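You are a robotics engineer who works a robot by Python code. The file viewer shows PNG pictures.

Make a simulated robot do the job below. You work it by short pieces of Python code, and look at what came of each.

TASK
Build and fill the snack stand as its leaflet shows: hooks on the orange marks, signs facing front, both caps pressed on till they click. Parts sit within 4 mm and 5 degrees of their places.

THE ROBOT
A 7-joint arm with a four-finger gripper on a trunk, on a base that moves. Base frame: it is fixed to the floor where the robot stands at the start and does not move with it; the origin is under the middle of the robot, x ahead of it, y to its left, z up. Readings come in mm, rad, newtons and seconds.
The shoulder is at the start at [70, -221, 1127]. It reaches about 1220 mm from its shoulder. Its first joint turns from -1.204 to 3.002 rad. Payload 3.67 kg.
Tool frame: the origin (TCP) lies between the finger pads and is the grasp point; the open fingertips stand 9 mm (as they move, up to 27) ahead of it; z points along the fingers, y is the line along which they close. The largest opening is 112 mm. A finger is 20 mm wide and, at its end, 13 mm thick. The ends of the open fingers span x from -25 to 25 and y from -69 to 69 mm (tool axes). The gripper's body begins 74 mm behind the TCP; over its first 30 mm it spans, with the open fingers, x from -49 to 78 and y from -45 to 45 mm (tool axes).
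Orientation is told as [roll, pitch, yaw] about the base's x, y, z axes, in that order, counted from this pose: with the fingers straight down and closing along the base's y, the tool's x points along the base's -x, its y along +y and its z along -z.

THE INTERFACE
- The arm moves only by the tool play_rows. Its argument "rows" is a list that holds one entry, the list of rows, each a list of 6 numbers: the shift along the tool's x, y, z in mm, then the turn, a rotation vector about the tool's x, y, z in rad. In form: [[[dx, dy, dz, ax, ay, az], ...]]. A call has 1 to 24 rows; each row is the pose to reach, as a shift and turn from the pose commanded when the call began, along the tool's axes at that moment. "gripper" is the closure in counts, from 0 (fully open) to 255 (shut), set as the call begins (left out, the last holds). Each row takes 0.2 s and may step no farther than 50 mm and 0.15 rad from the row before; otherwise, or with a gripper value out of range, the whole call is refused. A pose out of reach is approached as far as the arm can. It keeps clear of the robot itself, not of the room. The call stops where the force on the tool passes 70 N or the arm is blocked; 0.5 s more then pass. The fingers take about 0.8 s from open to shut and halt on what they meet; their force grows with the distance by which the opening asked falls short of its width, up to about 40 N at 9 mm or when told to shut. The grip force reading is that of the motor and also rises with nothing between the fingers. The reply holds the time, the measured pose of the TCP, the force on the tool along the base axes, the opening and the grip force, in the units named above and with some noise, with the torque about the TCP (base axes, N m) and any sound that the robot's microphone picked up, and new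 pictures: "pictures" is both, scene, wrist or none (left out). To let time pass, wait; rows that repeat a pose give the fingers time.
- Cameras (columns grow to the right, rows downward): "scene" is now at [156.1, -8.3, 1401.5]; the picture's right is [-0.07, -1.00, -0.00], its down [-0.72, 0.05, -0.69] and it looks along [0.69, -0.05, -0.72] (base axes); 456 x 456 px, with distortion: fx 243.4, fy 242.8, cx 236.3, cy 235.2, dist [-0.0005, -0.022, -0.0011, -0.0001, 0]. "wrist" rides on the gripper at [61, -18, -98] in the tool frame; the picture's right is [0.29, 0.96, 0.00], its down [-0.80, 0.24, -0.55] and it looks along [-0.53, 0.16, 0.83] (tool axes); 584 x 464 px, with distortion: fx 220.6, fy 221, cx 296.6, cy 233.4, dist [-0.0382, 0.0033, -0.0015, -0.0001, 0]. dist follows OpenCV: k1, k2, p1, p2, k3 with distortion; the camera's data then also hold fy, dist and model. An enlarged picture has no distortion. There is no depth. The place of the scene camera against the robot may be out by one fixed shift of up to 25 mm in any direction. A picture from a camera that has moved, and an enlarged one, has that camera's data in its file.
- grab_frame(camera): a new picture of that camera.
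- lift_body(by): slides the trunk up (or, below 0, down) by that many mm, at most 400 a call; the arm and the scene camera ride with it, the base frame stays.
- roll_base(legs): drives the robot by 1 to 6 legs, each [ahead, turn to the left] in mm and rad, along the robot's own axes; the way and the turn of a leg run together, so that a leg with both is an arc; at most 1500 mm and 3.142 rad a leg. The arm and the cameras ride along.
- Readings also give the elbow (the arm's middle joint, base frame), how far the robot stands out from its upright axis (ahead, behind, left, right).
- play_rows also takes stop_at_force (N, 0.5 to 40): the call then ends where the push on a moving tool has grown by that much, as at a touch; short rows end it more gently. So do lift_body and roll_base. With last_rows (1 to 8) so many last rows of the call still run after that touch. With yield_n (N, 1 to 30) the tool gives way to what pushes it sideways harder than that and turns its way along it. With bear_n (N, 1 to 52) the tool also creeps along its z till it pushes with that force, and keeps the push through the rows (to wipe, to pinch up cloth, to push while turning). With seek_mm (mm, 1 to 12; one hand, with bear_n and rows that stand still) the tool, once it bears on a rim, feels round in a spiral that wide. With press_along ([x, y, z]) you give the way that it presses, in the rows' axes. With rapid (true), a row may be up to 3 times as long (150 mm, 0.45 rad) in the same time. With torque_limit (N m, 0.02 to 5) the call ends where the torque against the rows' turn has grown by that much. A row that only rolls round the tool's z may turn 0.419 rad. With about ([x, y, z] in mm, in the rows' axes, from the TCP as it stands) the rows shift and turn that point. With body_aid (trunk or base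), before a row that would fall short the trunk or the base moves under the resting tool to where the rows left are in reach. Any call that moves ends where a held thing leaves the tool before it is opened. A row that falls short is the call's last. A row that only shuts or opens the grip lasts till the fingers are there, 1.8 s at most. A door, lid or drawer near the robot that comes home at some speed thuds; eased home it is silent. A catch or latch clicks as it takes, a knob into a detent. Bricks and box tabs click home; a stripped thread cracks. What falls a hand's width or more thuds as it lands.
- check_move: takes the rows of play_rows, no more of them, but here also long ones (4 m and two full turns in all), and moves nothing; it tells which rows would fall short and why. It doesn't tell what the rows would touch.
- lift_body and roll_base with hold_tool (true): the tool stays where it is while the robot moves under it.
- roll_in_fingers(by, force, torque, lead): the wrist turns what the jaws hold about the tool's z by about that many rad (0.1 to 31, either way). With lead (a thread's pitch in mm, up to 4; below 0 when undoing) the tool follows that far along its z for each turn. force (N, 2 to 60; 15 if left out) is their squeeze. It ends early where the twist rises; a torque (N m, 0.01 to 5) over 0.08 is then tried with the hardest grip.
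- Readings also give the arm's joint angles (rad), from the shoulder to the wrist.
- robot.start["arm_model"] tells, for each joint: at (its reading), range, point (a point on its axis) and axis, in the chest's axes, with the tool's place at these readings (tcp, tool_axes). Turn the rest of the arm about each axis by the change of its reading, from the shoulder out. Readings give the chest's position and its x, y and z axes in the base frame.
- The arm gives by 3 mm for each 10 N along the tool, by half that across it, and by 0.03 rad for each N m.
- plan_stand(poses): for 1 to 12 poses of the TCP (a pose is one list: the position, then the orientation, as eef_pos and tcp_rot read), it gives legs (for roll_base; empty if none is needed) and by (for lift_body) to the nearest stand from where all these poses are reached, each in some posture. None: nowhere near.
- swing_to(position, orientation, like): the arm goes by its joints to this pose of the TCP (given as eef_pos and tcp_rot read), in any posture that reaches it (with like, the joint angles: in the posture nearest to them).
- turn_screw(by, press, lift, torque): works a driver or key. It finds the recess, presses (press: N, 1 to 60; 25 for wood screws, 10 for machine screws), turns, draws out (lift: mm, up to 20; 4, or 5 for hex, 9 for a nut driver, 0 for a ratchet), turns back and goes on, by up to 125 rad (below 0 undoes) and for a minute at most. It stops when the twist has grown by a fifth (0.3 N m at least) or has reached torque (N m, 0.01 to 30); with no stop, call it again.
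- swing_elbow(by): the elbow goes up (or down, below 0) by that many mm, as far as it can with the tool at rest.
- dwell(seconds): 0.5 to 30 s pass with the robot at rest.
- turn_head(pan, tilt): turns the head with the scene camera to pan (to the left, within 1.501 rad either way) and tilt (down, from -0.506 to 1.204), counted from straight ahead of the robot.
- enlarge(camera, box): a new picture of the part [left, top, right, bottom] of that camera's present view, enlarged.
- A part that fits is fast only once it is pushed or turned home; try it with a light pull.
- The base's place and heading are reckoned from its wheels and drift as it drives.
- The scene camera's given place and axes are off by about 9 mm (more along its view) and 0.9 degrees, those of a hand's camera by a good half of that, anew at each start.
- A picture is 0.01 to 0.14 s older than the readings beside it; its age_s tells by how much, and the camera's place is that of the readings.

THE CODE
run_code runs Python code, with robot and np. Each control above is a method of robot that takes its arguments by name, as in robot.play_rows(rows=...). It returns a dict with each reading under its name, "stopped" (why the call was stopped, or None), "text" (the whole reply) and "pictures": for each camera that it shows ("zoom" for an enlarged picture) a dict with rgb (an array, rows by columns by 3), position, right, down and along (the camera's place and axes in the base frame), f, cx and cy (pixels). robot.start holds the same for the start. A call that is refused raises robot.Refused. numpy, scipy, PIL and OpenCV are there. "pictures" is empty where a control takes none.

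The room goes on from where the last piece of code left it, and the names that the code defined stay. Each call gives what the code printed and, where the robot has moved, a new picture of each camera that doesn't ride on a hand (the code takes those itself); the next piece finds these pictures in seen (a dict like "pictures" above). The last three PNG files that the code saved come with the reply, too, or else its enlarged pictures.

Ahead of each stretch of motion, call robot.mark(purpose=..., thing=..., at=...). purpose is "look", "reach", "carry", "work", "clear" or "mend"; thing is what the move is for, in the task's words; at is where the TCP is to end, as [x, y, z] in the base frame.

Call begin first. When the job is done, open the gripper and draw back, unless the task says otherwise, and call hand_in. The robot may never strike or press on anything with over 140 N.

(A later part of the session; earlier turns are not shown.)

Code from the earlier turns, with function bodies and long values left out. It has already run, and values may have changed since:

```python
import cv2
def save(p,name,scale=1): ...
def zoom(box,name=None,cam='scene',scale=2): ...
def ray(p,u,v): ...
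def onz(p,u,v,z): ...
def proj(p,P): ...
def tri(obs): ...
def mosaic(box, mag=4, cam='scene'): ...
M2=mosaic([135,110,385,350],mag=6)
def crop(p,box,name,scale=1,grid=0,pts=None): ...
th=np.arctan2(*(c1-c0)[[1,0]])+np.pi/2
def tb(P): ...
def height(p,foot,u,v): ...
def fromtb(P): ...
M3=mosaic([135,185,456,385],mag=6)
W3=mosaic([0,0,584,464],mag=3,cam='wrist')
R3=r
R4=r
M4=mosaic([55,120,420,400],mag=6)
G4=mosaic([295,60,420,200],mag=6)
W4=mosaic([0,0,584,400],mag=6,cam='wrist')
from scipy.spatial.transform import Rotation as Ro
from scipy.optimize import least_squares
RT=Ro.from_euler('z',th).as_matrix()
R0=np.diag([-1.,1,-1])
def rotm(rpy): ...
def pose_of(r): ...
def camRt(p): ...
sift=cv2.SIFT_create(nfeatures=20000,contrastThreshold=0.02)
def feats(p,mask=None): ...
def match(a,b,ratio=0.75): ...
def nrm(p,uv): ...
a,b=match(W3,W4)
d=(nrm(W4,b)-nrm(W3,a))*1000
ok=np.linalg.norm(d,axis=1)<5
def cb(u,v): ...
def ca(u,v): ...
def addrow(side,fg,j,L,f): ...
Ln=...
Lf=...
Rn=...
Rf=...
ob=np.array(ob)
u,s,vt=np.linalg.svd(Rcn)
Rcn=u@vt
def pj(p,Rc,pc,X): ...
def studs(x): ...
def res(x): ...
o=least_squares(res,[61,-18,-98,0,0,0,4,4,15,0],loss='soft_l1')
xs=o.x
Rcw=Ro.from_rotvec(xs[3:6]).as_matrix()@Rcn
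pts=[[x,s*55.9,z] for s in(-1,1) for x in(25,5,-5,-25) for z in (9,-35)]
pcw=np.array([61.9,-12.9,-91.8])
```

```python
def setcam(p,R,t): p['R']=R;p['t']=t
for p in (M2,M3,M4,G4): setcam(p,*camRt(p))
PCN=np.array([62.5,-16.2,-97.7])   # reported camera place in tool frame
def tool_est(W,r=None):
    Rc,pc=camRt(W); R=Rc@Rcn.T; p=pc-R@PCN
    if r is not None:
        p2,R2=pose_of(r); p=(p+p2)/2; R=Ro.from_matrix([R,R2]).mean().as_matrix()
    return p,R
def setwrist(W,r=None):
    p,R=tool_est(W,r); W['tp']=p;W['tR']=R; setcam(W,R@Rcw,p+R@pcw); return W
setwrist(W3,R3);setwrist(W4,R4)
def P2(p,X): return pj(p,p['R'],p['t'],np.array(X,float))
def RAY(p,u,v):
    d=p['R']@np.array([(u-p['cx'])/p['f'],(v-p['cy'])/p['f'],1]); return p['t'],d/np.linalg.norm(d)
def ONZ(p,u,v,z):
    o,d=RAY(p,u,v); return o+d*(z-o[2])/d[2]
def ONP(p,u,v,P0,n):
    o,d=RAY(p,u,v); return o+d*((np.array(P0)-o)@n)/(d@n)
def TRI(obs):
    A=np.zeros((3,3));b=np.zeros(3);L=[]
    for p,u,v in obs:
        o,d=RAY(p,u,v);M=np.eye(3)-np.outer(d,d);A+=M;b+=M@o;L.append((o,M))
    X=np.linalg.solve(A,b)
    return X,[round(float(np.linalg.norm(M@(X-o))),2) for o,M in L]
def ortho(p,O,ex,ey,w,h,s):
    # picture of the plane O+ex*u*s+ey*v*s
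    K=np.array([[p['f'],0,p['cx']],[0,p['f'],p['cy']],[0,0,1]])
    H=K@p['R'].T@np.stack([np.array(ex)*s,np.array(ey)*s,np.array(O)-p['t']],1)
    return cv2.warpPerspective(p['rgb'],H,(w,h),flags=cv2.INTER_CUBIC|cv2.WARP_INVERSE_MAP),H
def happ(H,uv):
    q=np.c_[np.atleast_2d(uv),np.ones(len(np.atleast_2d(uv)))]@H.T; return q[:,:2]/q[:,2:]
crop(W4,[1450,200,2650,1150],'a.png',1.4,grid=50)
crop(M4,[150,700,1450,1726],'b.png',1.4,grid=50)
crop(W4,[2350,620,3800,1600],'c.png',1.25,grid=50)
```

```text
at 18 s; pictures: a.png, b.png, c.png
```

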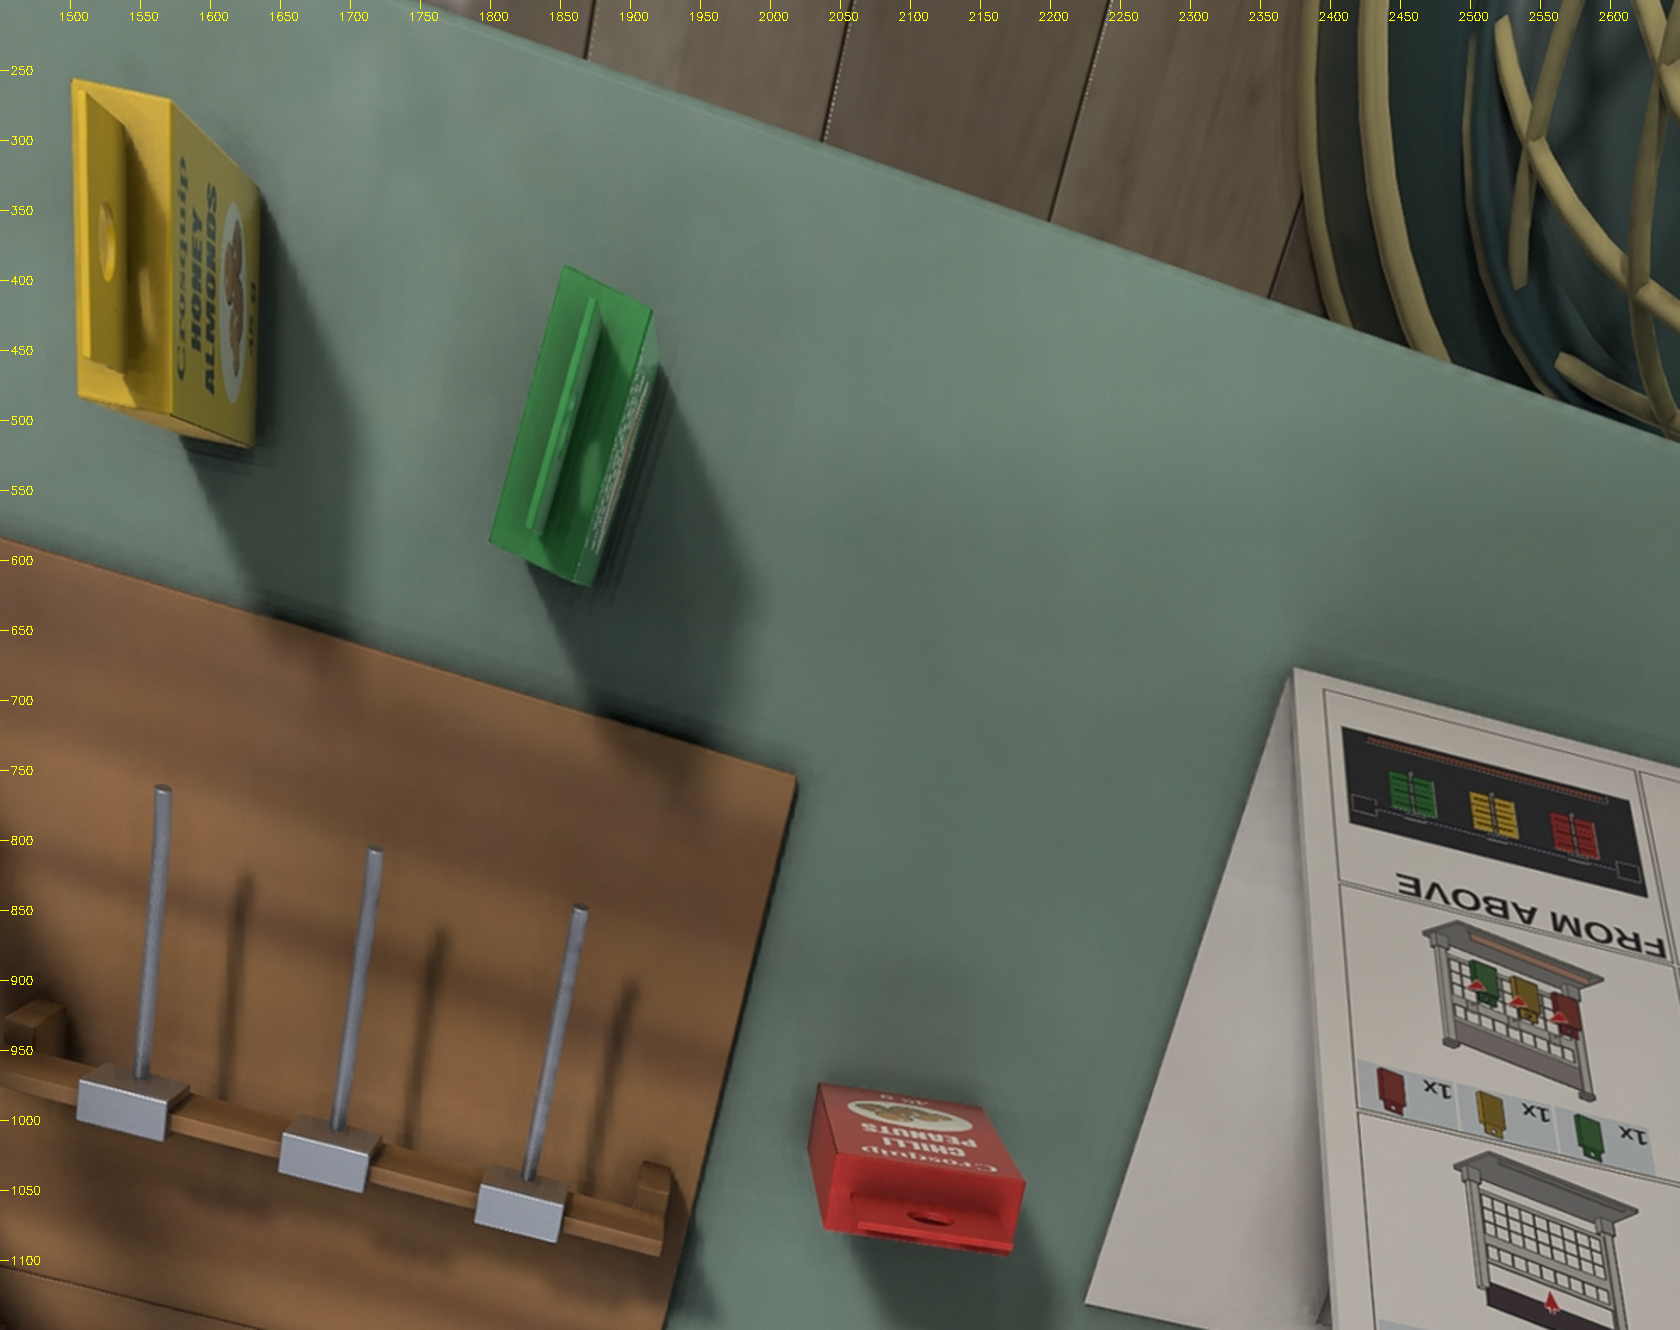

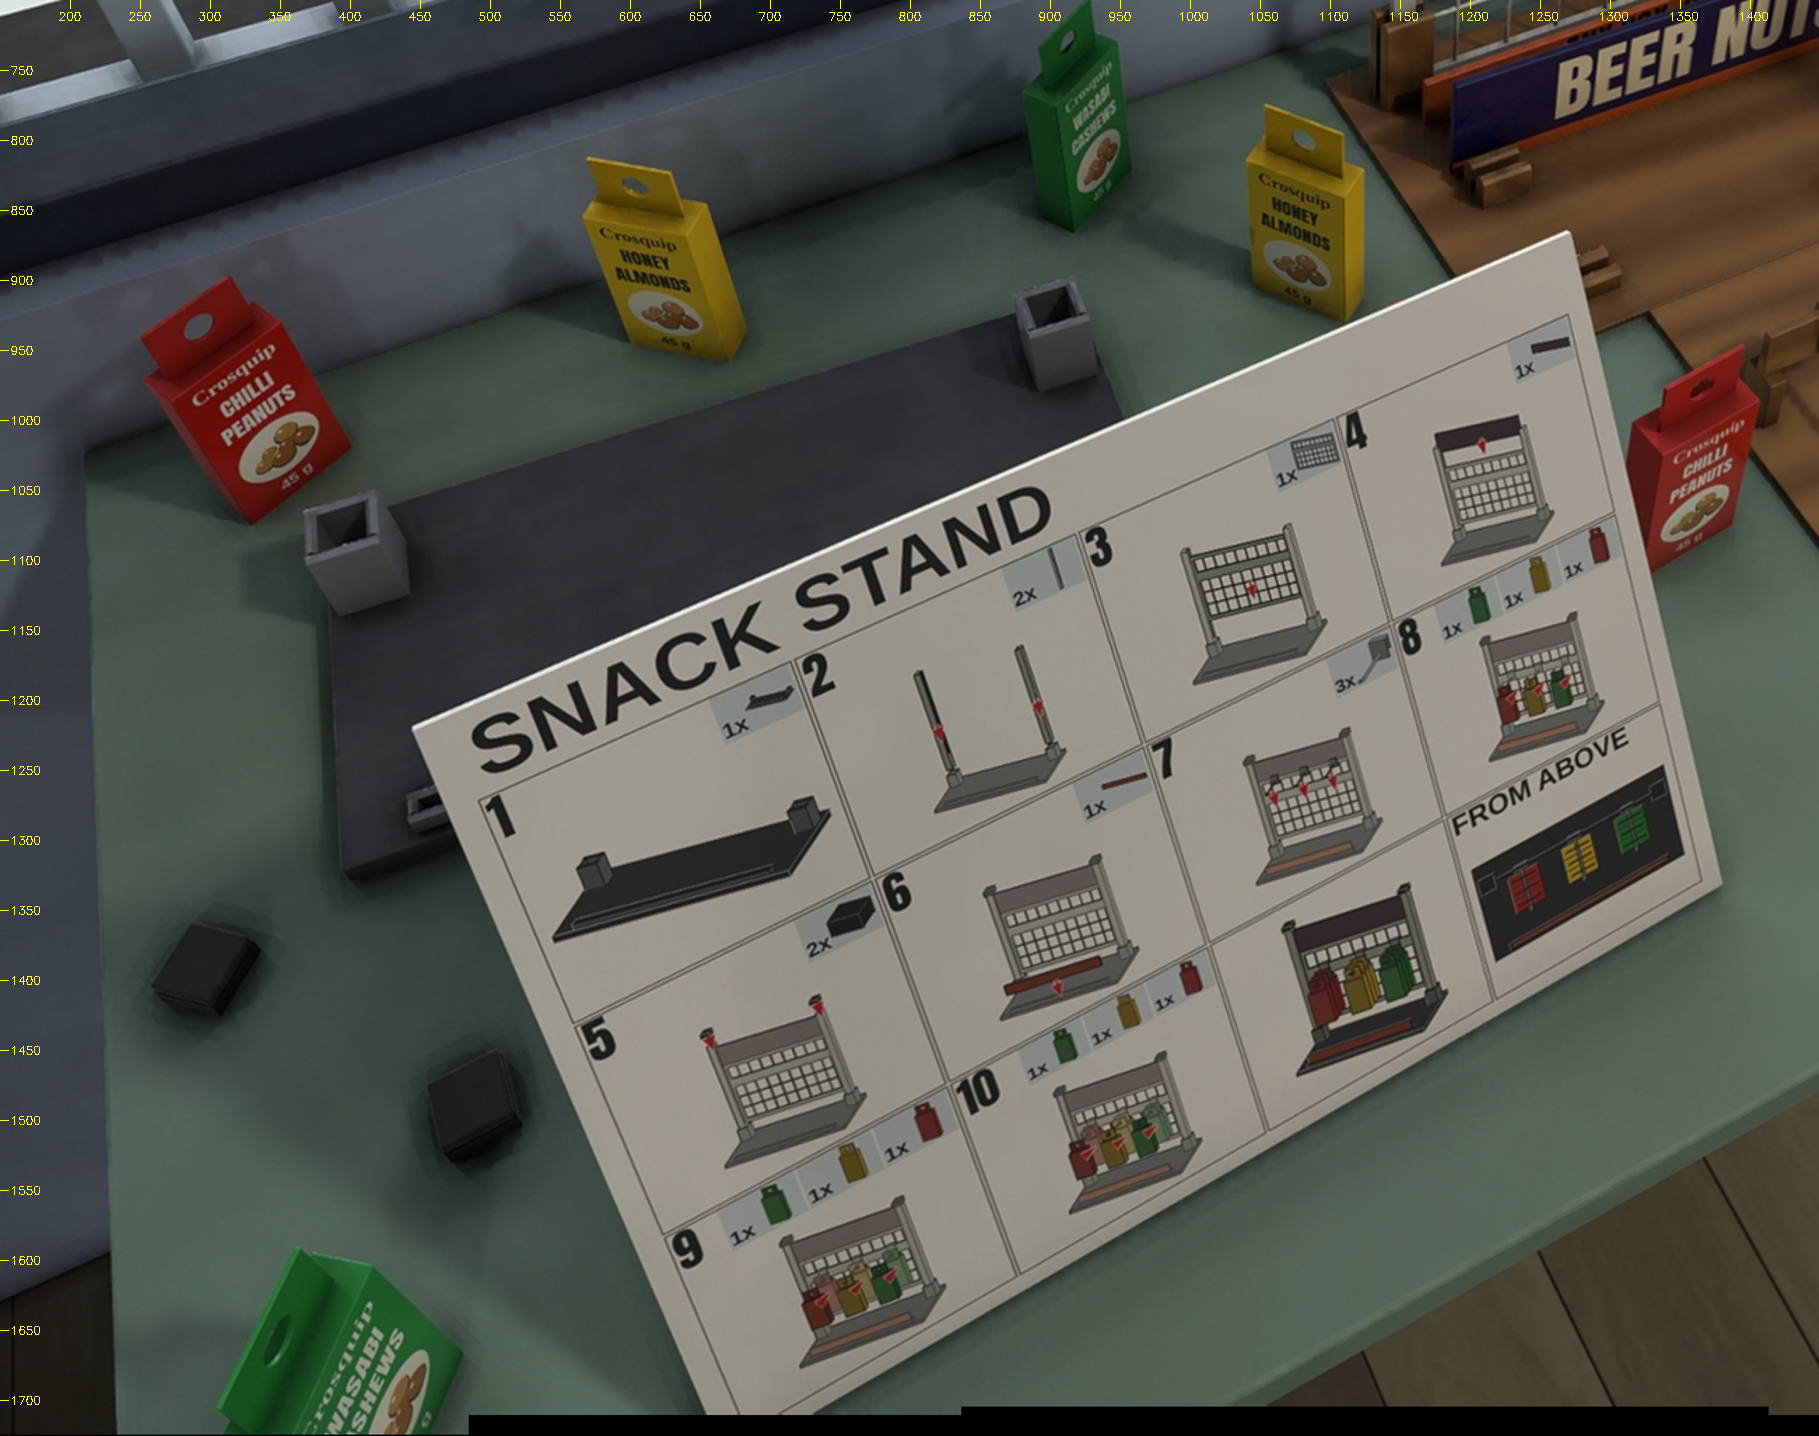

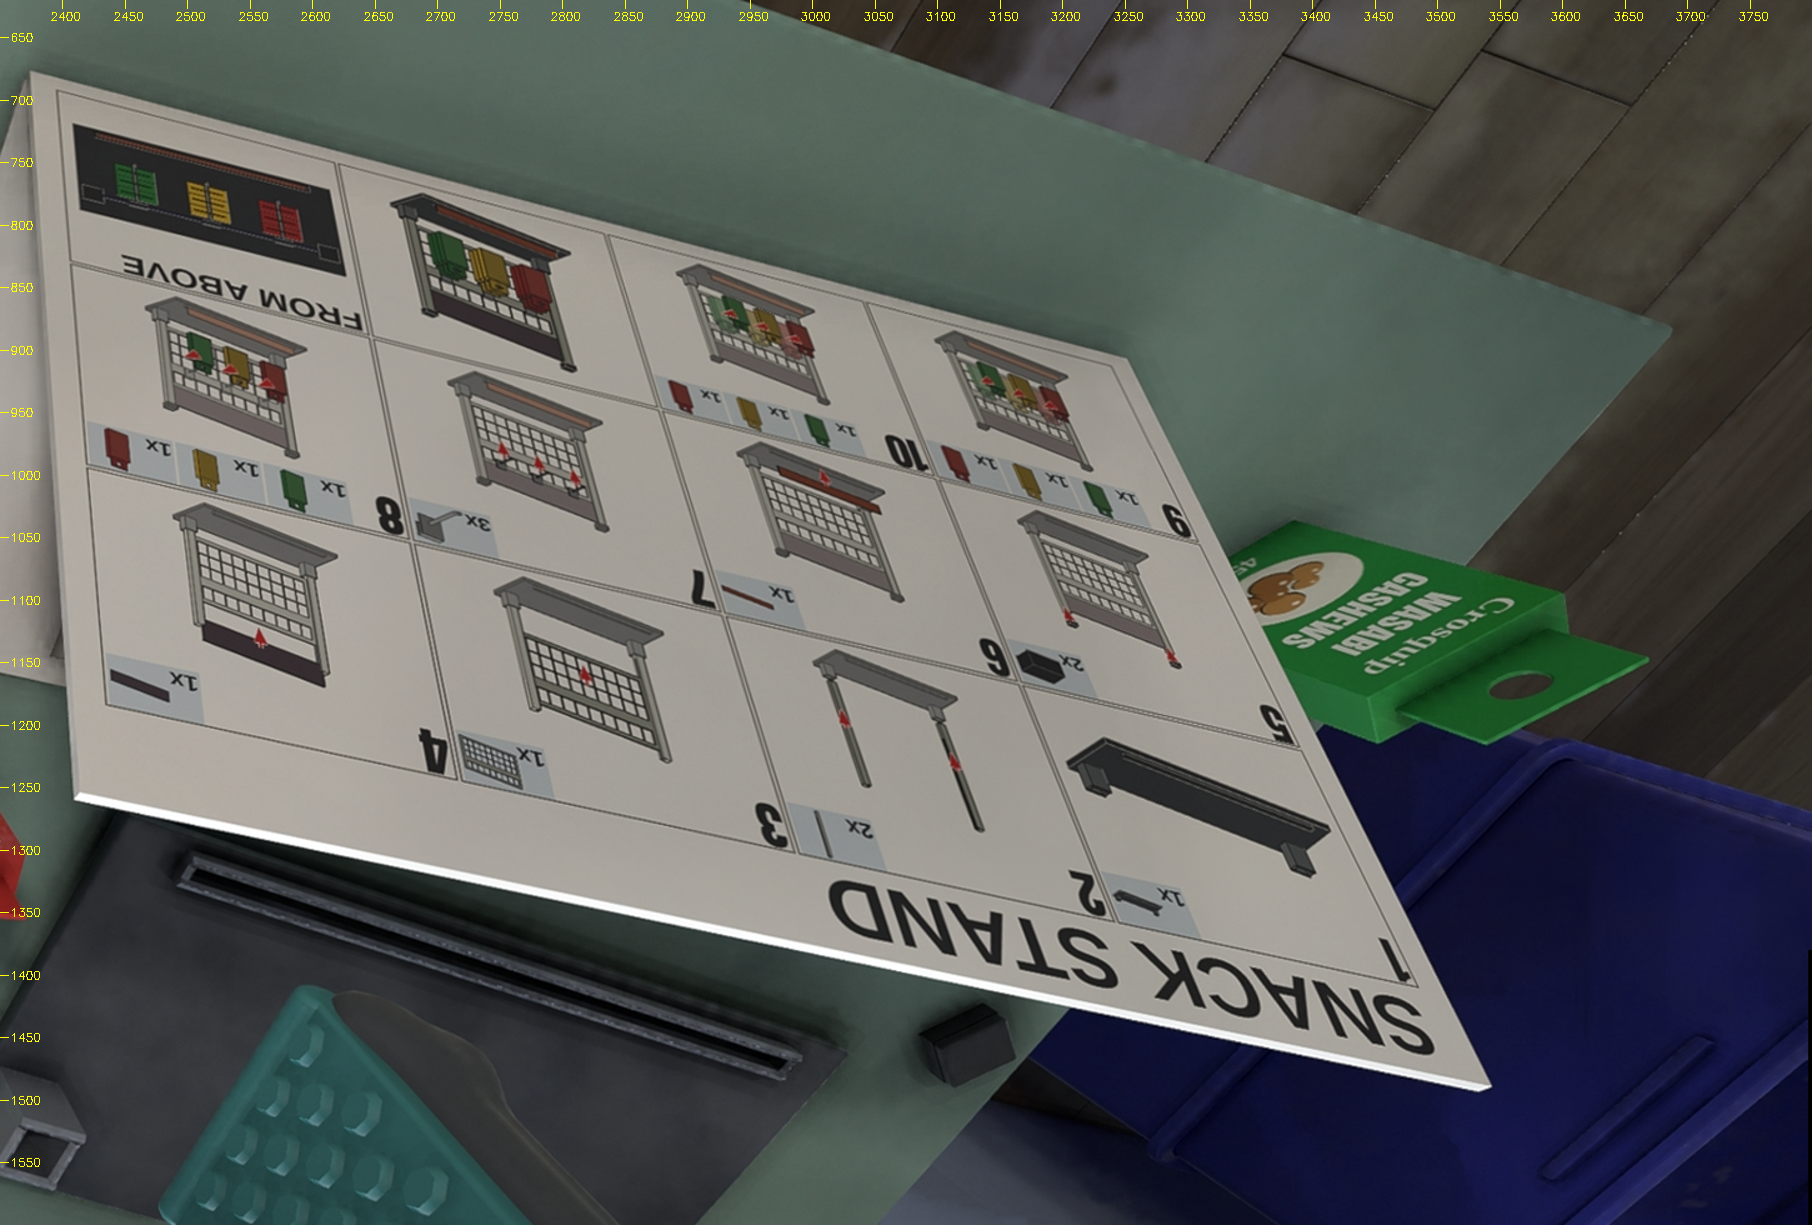

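```python
def C(x0,y0,s): return lambda u,v:(x0+(u+.5)/s-.5,y0+(v+.5)/s-.5)
V={'W4':W4,'M4':M4,'M3':M3,'M2':M2}
OBS={}
def add(view,conv,**kw):
    for n,q in kw.items(): OBS.setdefault(n,{})[view]=conv(*q)
I=lambda u,v:(u,v)
A1=C(560,480,1.5);B1=C(1250,1200,1.5);A2=C(1450,200,1.4);C2=C(2350,620,1.25);C1=C(1000,420,1.6);B2=C(150,700,1.4)
add('W4',C2,leafTR=(78,793),leafTL=(1491,1086),leafBR=(31,72),leafBL=(1127,358),faBR=(73,124),faTR=(80,209),faTL=(347,276),faBL=(329,190),g2f=(1648,659),g2r=(1488,743),tabFL=(1671,329),baseFL=(848,1052))
add('W4',B1,mkR=(173,617),mkM=(499,680),mkL=(811,740),panTL=(979,930),hdTL=(1028,474),hdTR=(73,255),stTL=(993,507),stTR=(169,332),y2f=(1352,497),y2r=(1390,598),g1R=(1417,864),g1L=(1535,836))
add('W4',C(500,850,1.2),panTR=(795,1004))
add('W4',A1,pf1=(243,451),pf2=(70,407),pf3=(216,339),pf4=(40,292),bdFR=(1091,84))
add('W4',A2,hkR=(163,789),hkM=(375,850),hkL=(580,908),bdFL=(796,776),y3f=(82,91),y3r=(86,355),g3f=(592,299),g3r=(530,526),y3bf=(260,188),y3br=(254,447),r2R=(859,1227),r2L=(1012,1249))
add('M4',C1,leafTR=(436,714),mkL=(347,300),mkM=(531,241),mkR=(705,187),panTL=(236,212),panTR=(824,38),hdTL=(303,549),hdTR=(864,361),stTL=(269,543),stTR=(770,372),pf1=(1513,209),pf2=(1555,196),pf3=(1541,228),pf4=(1583,214),
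 hkL=(866,965),hkM=(982,911),hkR=(1094,860),bdFL=(803,1173),bdFR=(1356,904),y3r=(1327,899),y3f=(1424,981),g3r=(1112,987),g3f=(1185,1087),y3bf=(1305,1193),y3br=(1196,1090),r2L=(542,893),r2R=(633,845),y2r=(87,568),y2f=(177,599),
 pr1=(1277,51),pr2=(1315,40),pr3=(1302,68),pr4=(1339,56))
add('M4',B2,leafTL=(413,731),leafBR=(1722,884),faTL=(1471,868),faTR=(1664,765),faBR=(1685,853),faBL=(1495,962),g1L=(1038,43),g1R=(1090,0),g2r=(297,1248),g2f=(218,1408),baseFL=(342,872),r1L=(142,337),r1R=(231,277),y1L=(587,158),y1R=(670,173),y1b=(728,362),r1b=(252,524),g1b=(1073,231),y2b=(1348,323))
add('M3',I,leafTR=(1192,471),leafTL=(343,577),leafBR=(1173,970),leafBL=(415,1093),mkL=(1181,191),mkM=(1317,181),mkR=(1453,171),panTL=(1122,120),panTR=(1575,87),hkL=(1435,717),hkM=(1531,707),hkR=(1626,697),bdFL=(1351,836),y3r=(1814,777),y3f=(1879,856),g3r=(1626,786),g3f=(1666,869),r1L=(217,281),r1R=(274,265),y1L=(502,244),y1R=(553,264),g1L=(815,240),g1R=(857,216),y2r=(968,321),y2f=(1020,348),g2r=(207,872),g2f=(145,936),r2L=(1225,601),r2R=(1295,590),y3bf=(1730,968),y1b=(558,399),r1b=(251,420),g1b=(804,374),y2b=(986,488),baseFL=(262,651))
add('M2',I,leafTR=(996,402),leafTL=(635,717),leafBR=(1099,744),leafBL=(808,1103),mkL=(756,311),mkM=(821,269),mkR=(880,234),tabFL=(690,1392),baseFL=(414,961),r1L=(160,706),r1R=(186,674),y1L=(352,564),y1R=(408,560),y1b=(431,691),r1b=(202,842),g2r=(631,1017),g2f=(645,1073),y2b=(757,579))
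add('M2',C(620,150,2),panTL=(196,225),hdTL=(300,574),hdTR=(686,318),hkL=(973,766),hkM=(1037,705),hkR=(1100,647),bdFL=(975,960),bdFR=(1275,657),y2r=(180,597),y2f=(281,601),g3r=(1234,670),g3f=(1322,710),y3r=(1349,571))
# fixed tool points seen by scene cam (G4 shares M4's pose)
g=C(0,0,1.5)
GF=[((24.7,-56,8.7),g(653,1093)),((5.3,-56,8.7),g(595,1063)),((-5.3,-56,8.7),g(572,1046)),((-24.7,-56,8.7),g(516,1016))]
def g2m(q): return ((np.array(q)-[G4['cx'],G4['cy']])/G4['f']*M4['f']+[M4['cx'],M4['cy']])
TOOLOBS=[('M4','W4',np.array(a),g2m(b)) for a,b in GF]
PTS={}
for k,p in V.items(): p['R0'],p['t0']=p['R'].copy(),p['t'].copy()
def BA(names=None,verbose=True,views=None):
    global Rcw,pcw
    vs=[k for k in V if views is None or k in views]
    names=[n for n in (names or OBS) if len([k for k in OBS[n] if k in vs])>=2]
    X0=np.array([TRI([(V[k],*q) for k,q in OBS[n].items() if k in vs])[0] for n in names])
    idx={k:(np.array([i for i,n in enumerate(names) if k in OBS[n]],int),np.array([OBS[n][k] for n in names if k in OBS[n]])) for k in vs}
    def unpack(x):
        Rm=Ro.from_rotvec(x[3:6]*1e-3).as_matrix()@RCW0; pm=PCW0+x[:3]; cams={};tools={}
        for j,k in enumerate(vs):
            d=x[6+6*j:12+6*j];p=V[k];dR=Ro.from_rotvec(d[3:]*1e-3).as_matrix()
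            if 'tp' in p: R=dR@p['tR'];t=p['tp']+d[:3];tools[k]=(R,t);cams[k]=(R@Rm,t+R@pm)
            else: cams[k]=(dR@p['R0'],p['t0']+d[:3])
        return Rm,pm,cams,tools,x[6+6*len(vs):].reshape(-1,3)
    def res(x):
        Rm,pm,cams,tools,X=unpack(x);out=[x[:3]/[.4,.3,1.0],x[3:6]/1.5]
        for j,k in enumerate(vs):
            d=x[6+6*j:12+6*j];p=V[k]
            out.append(d/([.4]*3+[1.]*3) if 'tp' in p else d/([40]*3+[40]*3 if k=='M2' else [15]*3+[15]*3))
            if len(idx[k][0]): out.append((pj(p,*cams[k],X[idx[k][0]])-idx[k][1]).ravel()/1.0)
        for k,w,a,q in TOOLOBS:
            if k in vs and w in vs: out.append((pj(V[k],*cams[k],tools[w][1]+tools[w][0]@a)[0]-q)/1.2)
        return np.concatenate(out)
    o=least_squares(res,np.r_[np.zeros(6+6*len(vs)),X0.ravel()],loss='soft_l1',f_scale=1.5)
    Rcw,pcw,cams,tools,X=unpack(o.x)
    for k in vs: setcam(V[k],*cams[k])
    for n,x in zip(names,X): PTS[n]=x
    if verbose:
        print('mount',o.x[:6])
        for j,k in enumerate(vs):
            e=np.linalg.norm(pj(V[k],*cams[k],X[idx[k][0]])-idx[k][1],axis=1)
            print(k,o.x[6+6*j:12+6*j].round(1),'rms %.2f'%np.sqrt((e**2).mean()),[(names[i],round(x,1)) for i,x in zip(idx[k][0],e) if x>2.5])
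RCW0=Rcw.copy();PCW0=pcw.copy()
BA()
for n,x in PTS.items(): print(n,x.round(1))
```

```text
mount [-0.455  0.139 -0.297 -0.355 -0.531  0.089]
W4 [ 0.   0.   0.   0.   0.1 -0.1] rms 0.79 [('g2f', np.float64(2.9))]
M4 [-11.8  -2.7 -13.5   3.6  -3.    8.3] rms 1.17 [('r1L', np.float64(4.5))]
M3 [ -9.6  -2.  -13.8   4.3  -1.6   6.7] rms 1.99 [('g2f', np.float64(5.7)), ('g2r', np.float64(4.3)), ('y2f', np.float64(6.5)), ('y3bf', np.float64(2.7))]
M2 [-45.9  14.9  -8.8   2.6   0.7  27.8] rms 1.44 [('g2f', np.float64(3.9)), ('g3f', np.float64(4.1))]
leafTR [ 487.7 -960.1 1063.4]
leafTL [ 456.8 -539.3 1065.6]
leafBR [ 337.4 -969.6  803.5]
leafBL [ 306.7 -548.7  804. ]
faBR [ 347.9 -955.4  823.9]
faTR [ 369.6 -954.   861.4]
faTL [ 363.1 -863.4  863.1]
faBL [ 341.3 -864.3  823. ]
g2f [ 346.2 -432.2  932.6]
g2r [ 380.9 -456.4  931.4]
tabFL [ 243.1 -358.6  796.8]
baseFL [ 576.8 -445.2  810.9]
mkR [  821.4 -1305.1   950. ]
mkM [  817.4 -1201.8   952. ]
mkL [  814.4 -1099.4   952.2]
panTL [  814.6 -1039.8  1022.1]
hdTL [  745.  -1044.4   870.9]
hdTR [  748.4 -1367.9   869.4]
stTL [  785.2 -1047.    835.9]
stTR [  793.8 -1348.5   833.3]
y2f [ 687.7 -953.1  930.7]
y2r [ 721.9 -926.4  929.5]
g1R [ 832.7 -872.1  928.6]
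g1L [ 807.9 -836.8  930.6]
panTR [  823.6 -1363.7  1021.1]
pf1 [  461.  -1362.2  1164.3]
pf2 [  462.1 -1383.3  1162.7]
pf3 [  448.5 -1362.5  1164.7]
pf4 [  449.2 -1382.5  1163.9]
bdFR [  413.6 -1403.4   800.1]
hkR [  455.3 -1276.8   850.9]
hkM [  453.7 -1216.6   850.8]
hkL [  451.8 -1156.5   850.9]
bdFL [  405.  -1102.9   800.3]
y3f [  322.8 -1291.    929.4]
y3r [  365.7 -1286.2   928.8]
g3f [  325.4 -1181.3   929.1]
g3r [  368.3 -1185.2   929.6]
y3bf [  315.4 -1280.3   800.4]
y3br [  370.6 -1274.    798.9]
r2R [  497.  -1061.7   929.4]
r2L [  491.3 -1018.4   929.8]
r1L [ 794.4 -417.3  934.9]
r1R [ 816.9 -453.   927.9]
y1L [ 822.2 -614.   931.3]
y1R [ 797.1 -648.9  930.5]
y1b [ 785.9 -646.7  797.6]
r1b [ 788.5 -414.2  793.8]
g1b [ 775.8 -833.1  822.3]
y2b [ 678.4 -951.2  795.5]
at 18 s; pictures: none, as the robot has not moved
```

```python
def ori(yaw=0,tilt=0,roll=0):
    # yaw about vertical (deg); tilt>0: fingers point ahead (along yaw direction)
    return Ro.from_euler('z',yaw,degrees=True).as_matrix()@Ro.from_euler('y',-tilt,degrees=True).as_matrix()@Ro.from_euler('x',roll,degrees=True).as_matrix()@R0
def ang(R):
    e=Ro.from_matrix(R@R0.T).as_euler('ZYX',degrees=True); return np.array([e[0],-e[1],e[2]])
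CUR={'r':R4}
CUR['p'],CUR['R']=W4['tp'].copy(),W4['tR'].copy()
def status(r):
    p,R=pose_of(r)
    extra={k:v for k,v in r.items() if k not in ('stopped','text','clock','eef_pos','tcp_rot','wrist_force','wrist_torque','gripper_width','grasp_force','joint angles','elbow','trunk travel left (down, up)','robot x, y, heading','stands out','chest position','chest axes','head pan, tilt','pictures')}
    print('t=%.1f'%r['clock'],'p',p.round(1),'ypr',ang(R).round(2),'F',(RT.T@np.array(r['wrist_force'])).round(1),'T',(RT.T@np.array(r['wrist_torque'])).round(2),'w',r['gripper_width'],'gf',r['grasp_force'],'stop:',r['stopped'],extra)
def path(wps,v=45,w=0.14,blend=60,acc=3,dec=3,start=None):
    # wps: list of (p,R[,blend]); returns list of (p,R), one per row
    p0,Rs=start or (CUR['p'],CUR['R'])
    P=[np.array(p0,float)]+[np.array(q[0],float) for q in wps]; Rr=[Ro.from_matrix(Rs)]+[Ro.from_matrix(q[1]) for q in wps]
    B=[0]+[(q[2] if len(q)>2 else blend) for q in wps]
    def lerp(a,b,t): return (a[0]+(b[0]-a[0])*t, a[1]*Ro.from_rotvec((a[1].inv()*b[1]).as_rotvec()*t))
    N=list(zip(P,Rr));n=len(N);dense=[N[0]]
    L=[max(np.linalg.norm(P[i+1]-P[i]),1e-6) for i in range(n-1)]
    cur=N[0]
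    for i in range(1,n):
        if i<n-1 and B[i]>0:
            a=lerp(N[i],N[i-1],min(0.5 if i>1 else 0.9,B[i]/L[i-1]));b=lerp(N[i],N[i+1],min(0.5 if i<n-2 else 0.9,B[i]/L[i]))
            dense+=[lerp(cur,a,t) for t in np.linspace(0,1,31)[1:]]
            dense+=[lerp(lerp(a,N[i],t),lerp(N[i],b,t),t) for t in np.linspace(0,1,21)[1:]];cur=b
        else:
            dense+=[lerp(cur,N[i],t) for t in np.linspace(0,1,31)[1:]];cur=N[i]
    s=np.r_[0,np.cumsum([max(np.linalg.norm(b[0]-a[0])/v,(a[1].inv()*b[1]).magnitude()/w,1e-9) for a,b in zip(dense,dense[1:])])]
    m=1
    while True:
        sp=np.array([min(1,(k+1)/acc if acc else 1,(m-k)/dec if dec else 1) for k in range(m)])
        if sp.sum()>=s[-1]: break
        m+=1
    ss=np.cumsum(sp)/sp.sum()*s[-1];out=[]
    for q in ss:
        j=min(max(np.searchsorted(s,q),1),len(s)-1);e=lerp(dense[j-1],dense[j],min(1,(q-s[j-1])/(s[j]-s[j-1])));out.append((e[0],e[1].as_matrix()))
    return out
def torows(ps,p0=None,Rs=None):
    p0=CUR['p'] if p0 is None else p0;Rs=CUR['R'] if Rs is None else Rs
    return [[round(float(x),4) for x in np.r_[Rs.T@(p-p0),Ro.from_matrix(Rs.T@R).as_rotvec()]] for p,R in ps]
def upd(r):
    CUR['r']=r; W=robot.grab_frame(camera='wrist')['pictures']['wrist']; CUR['p'],CUR['R']=tool_est(W,r); CUR['W']=W
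def play(ps,quiet=False,**kw):
    for i in range(0,len(ps),24):
        r=robot.play_rows(rows=[torows(ps[i:i+24])],**kw); kw.pop('gripper',None)
        upd(r)
        if not quiet: status(r)
        if r['stopped']: break
    return r
def go(wps,v=45,w=0.14,blend=60,acc=3,dec=3,**kw):
    if isinstance(wps,tuple): wps=[wps]
    return play(path(wps,v,w,blend,acc,dec),**kw)
def chk(wps):
    if isinstance(wps,tuple): wps=[wps]
    print(robot.check_move(rows=[torows([(np.array(q[0],float),q[1]) for q in wps])])['text'])
def mark(purpose,thing,p): robot.mark(purpose=purpose,thing=thing,at=[round(float(x),1) for x in RT@np.array(p,float)])
def wview(name,box=(0,0,584,400),mag=4):
    W=mosaic(list(box),mag=mag,cam='wrist'); W['tp'],W['tR']=CUR['p'].copy(),CUR['R'].copy(); setcam(W,W['tR']@Rcw,W['tp']+W['tR']@pcw); W['w']=CUR['r']['gripper_width']
    if name: V[name]=W
    return W
pr=np.array([ONZ(M4,*OBS[n]['M4'],1164) for n in ('pr1','pr2','pr3','pr4')]);print(pr)
pf=np.array([ONZ(M4,*OBS[n]['M4'],1164) for n in ('pf1','pf2','pf3','pf4')]);print(pf)
tg=np.array([pr[:2,0].mean()-11,pr[:,1].mean(),1164+70])
print(tg,ang(CUR['R']))
wp=[(tg+[0,0,40],ori(1.6)),(tg,ori(1.6))]
chk(wp)
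print(len(path(wp)))
```

```text
[[  571.682 -1359.362  1164.   ]
 [  571.484 -1377.854  1164.   ]
 [  558.955 -1359.561  1164.   ]
 [  559.355 -1378.035  1164.   ]]
[[  461.593 -1362.219  1164.   ]
 [  461.071 -1381.38   1164.   ]
 [  449.621 -1362.413  1164.   ]
 [  449.442 -1381.846  1164.   ]]
[  560.583 -1368.703  1234.   ] [-0.528  0.047  0.054]
every row is in reach
9
at 18 s; pictures: scene
```

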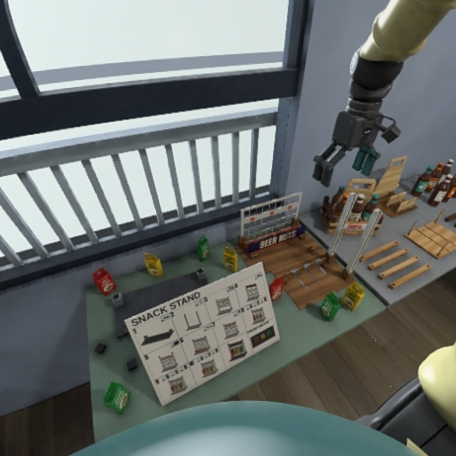

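```python
mark('reach','post',tg)
r=go(wp,gripper=120)
W5=wview('W5',mag=4);print(W5['rgb'].shape)
crop(W5,[0,0,W5['rgb'].shape[1],W5['rgb'].shape[0]],'a.png',0.75,pts=P2(W5,list(PTS.values())+list(pr)))
```

```text
t=21.3 p [  559.2 -1368.3  1233.9] ypr [1.35 0.17 0.  ] F [-0.4 -0.4 -0.4] T [ 0.01  0.01 -0.04] w 59.6 gf 0.0 stop: None {"joints allow a turn about the tool's z of": [4.538, -2.967]}
(1758, 2564, 3)
at 21 s; pictures: scene, a.png
```

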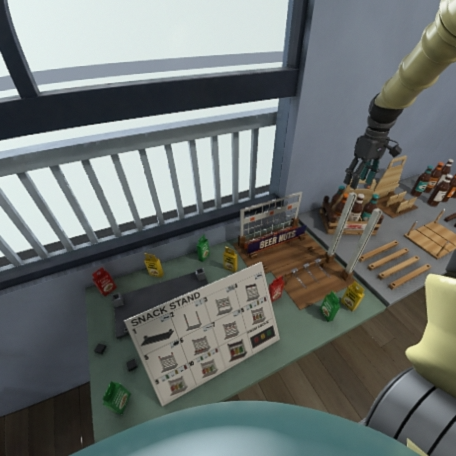

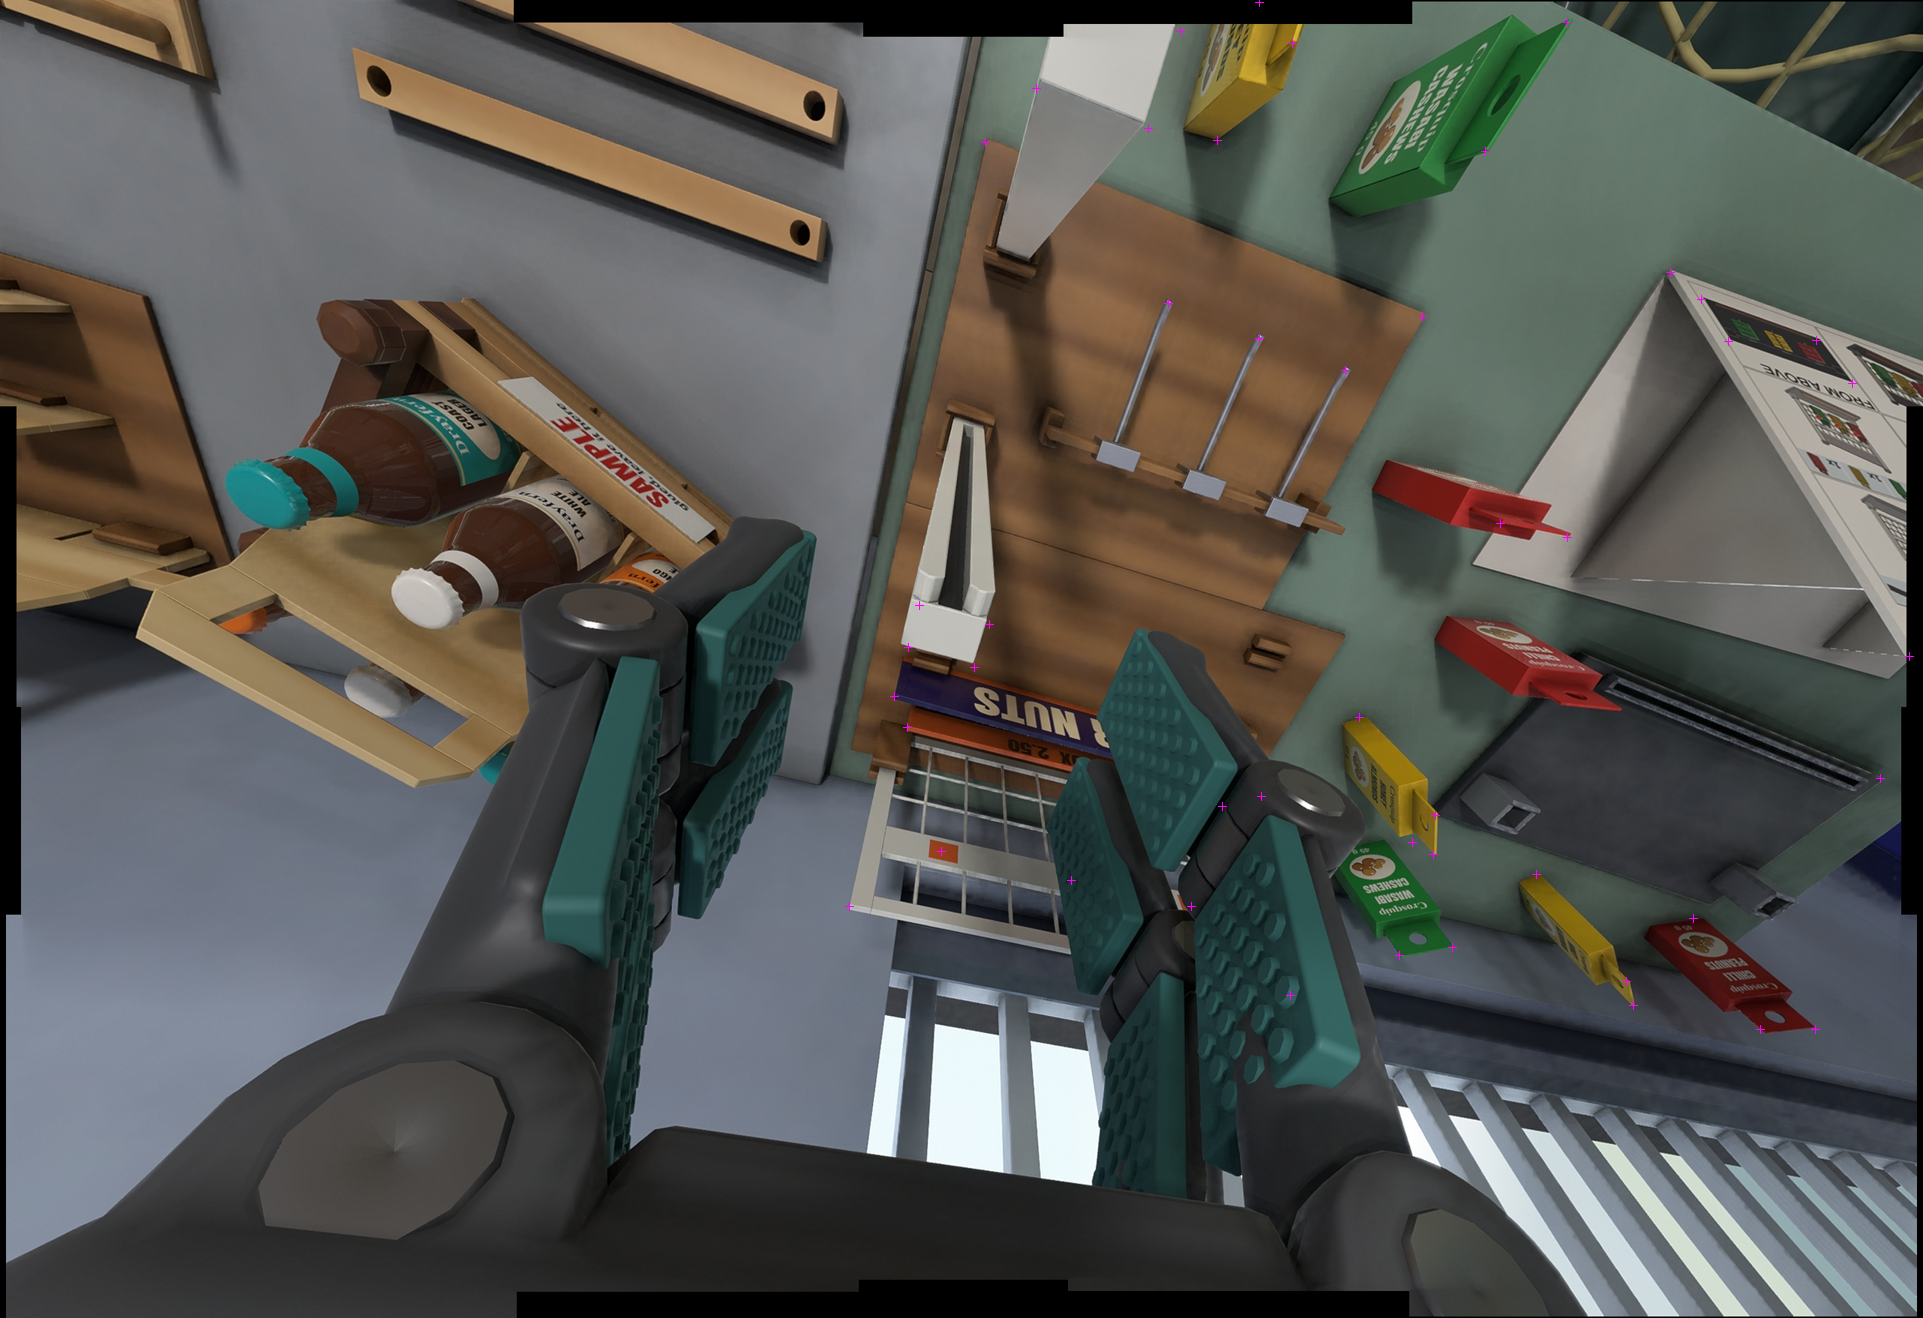

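```python
crop(W5,[1100,480,1500,1260],'a.png',2)
crop(W5,[1300,20,2300,760],'b.png',1.8)
crop(W5,[1750,800,2560,1420],'c.png',2.2)
```

```text
at 21 s; pictures: a.png, b.png, c.png
```

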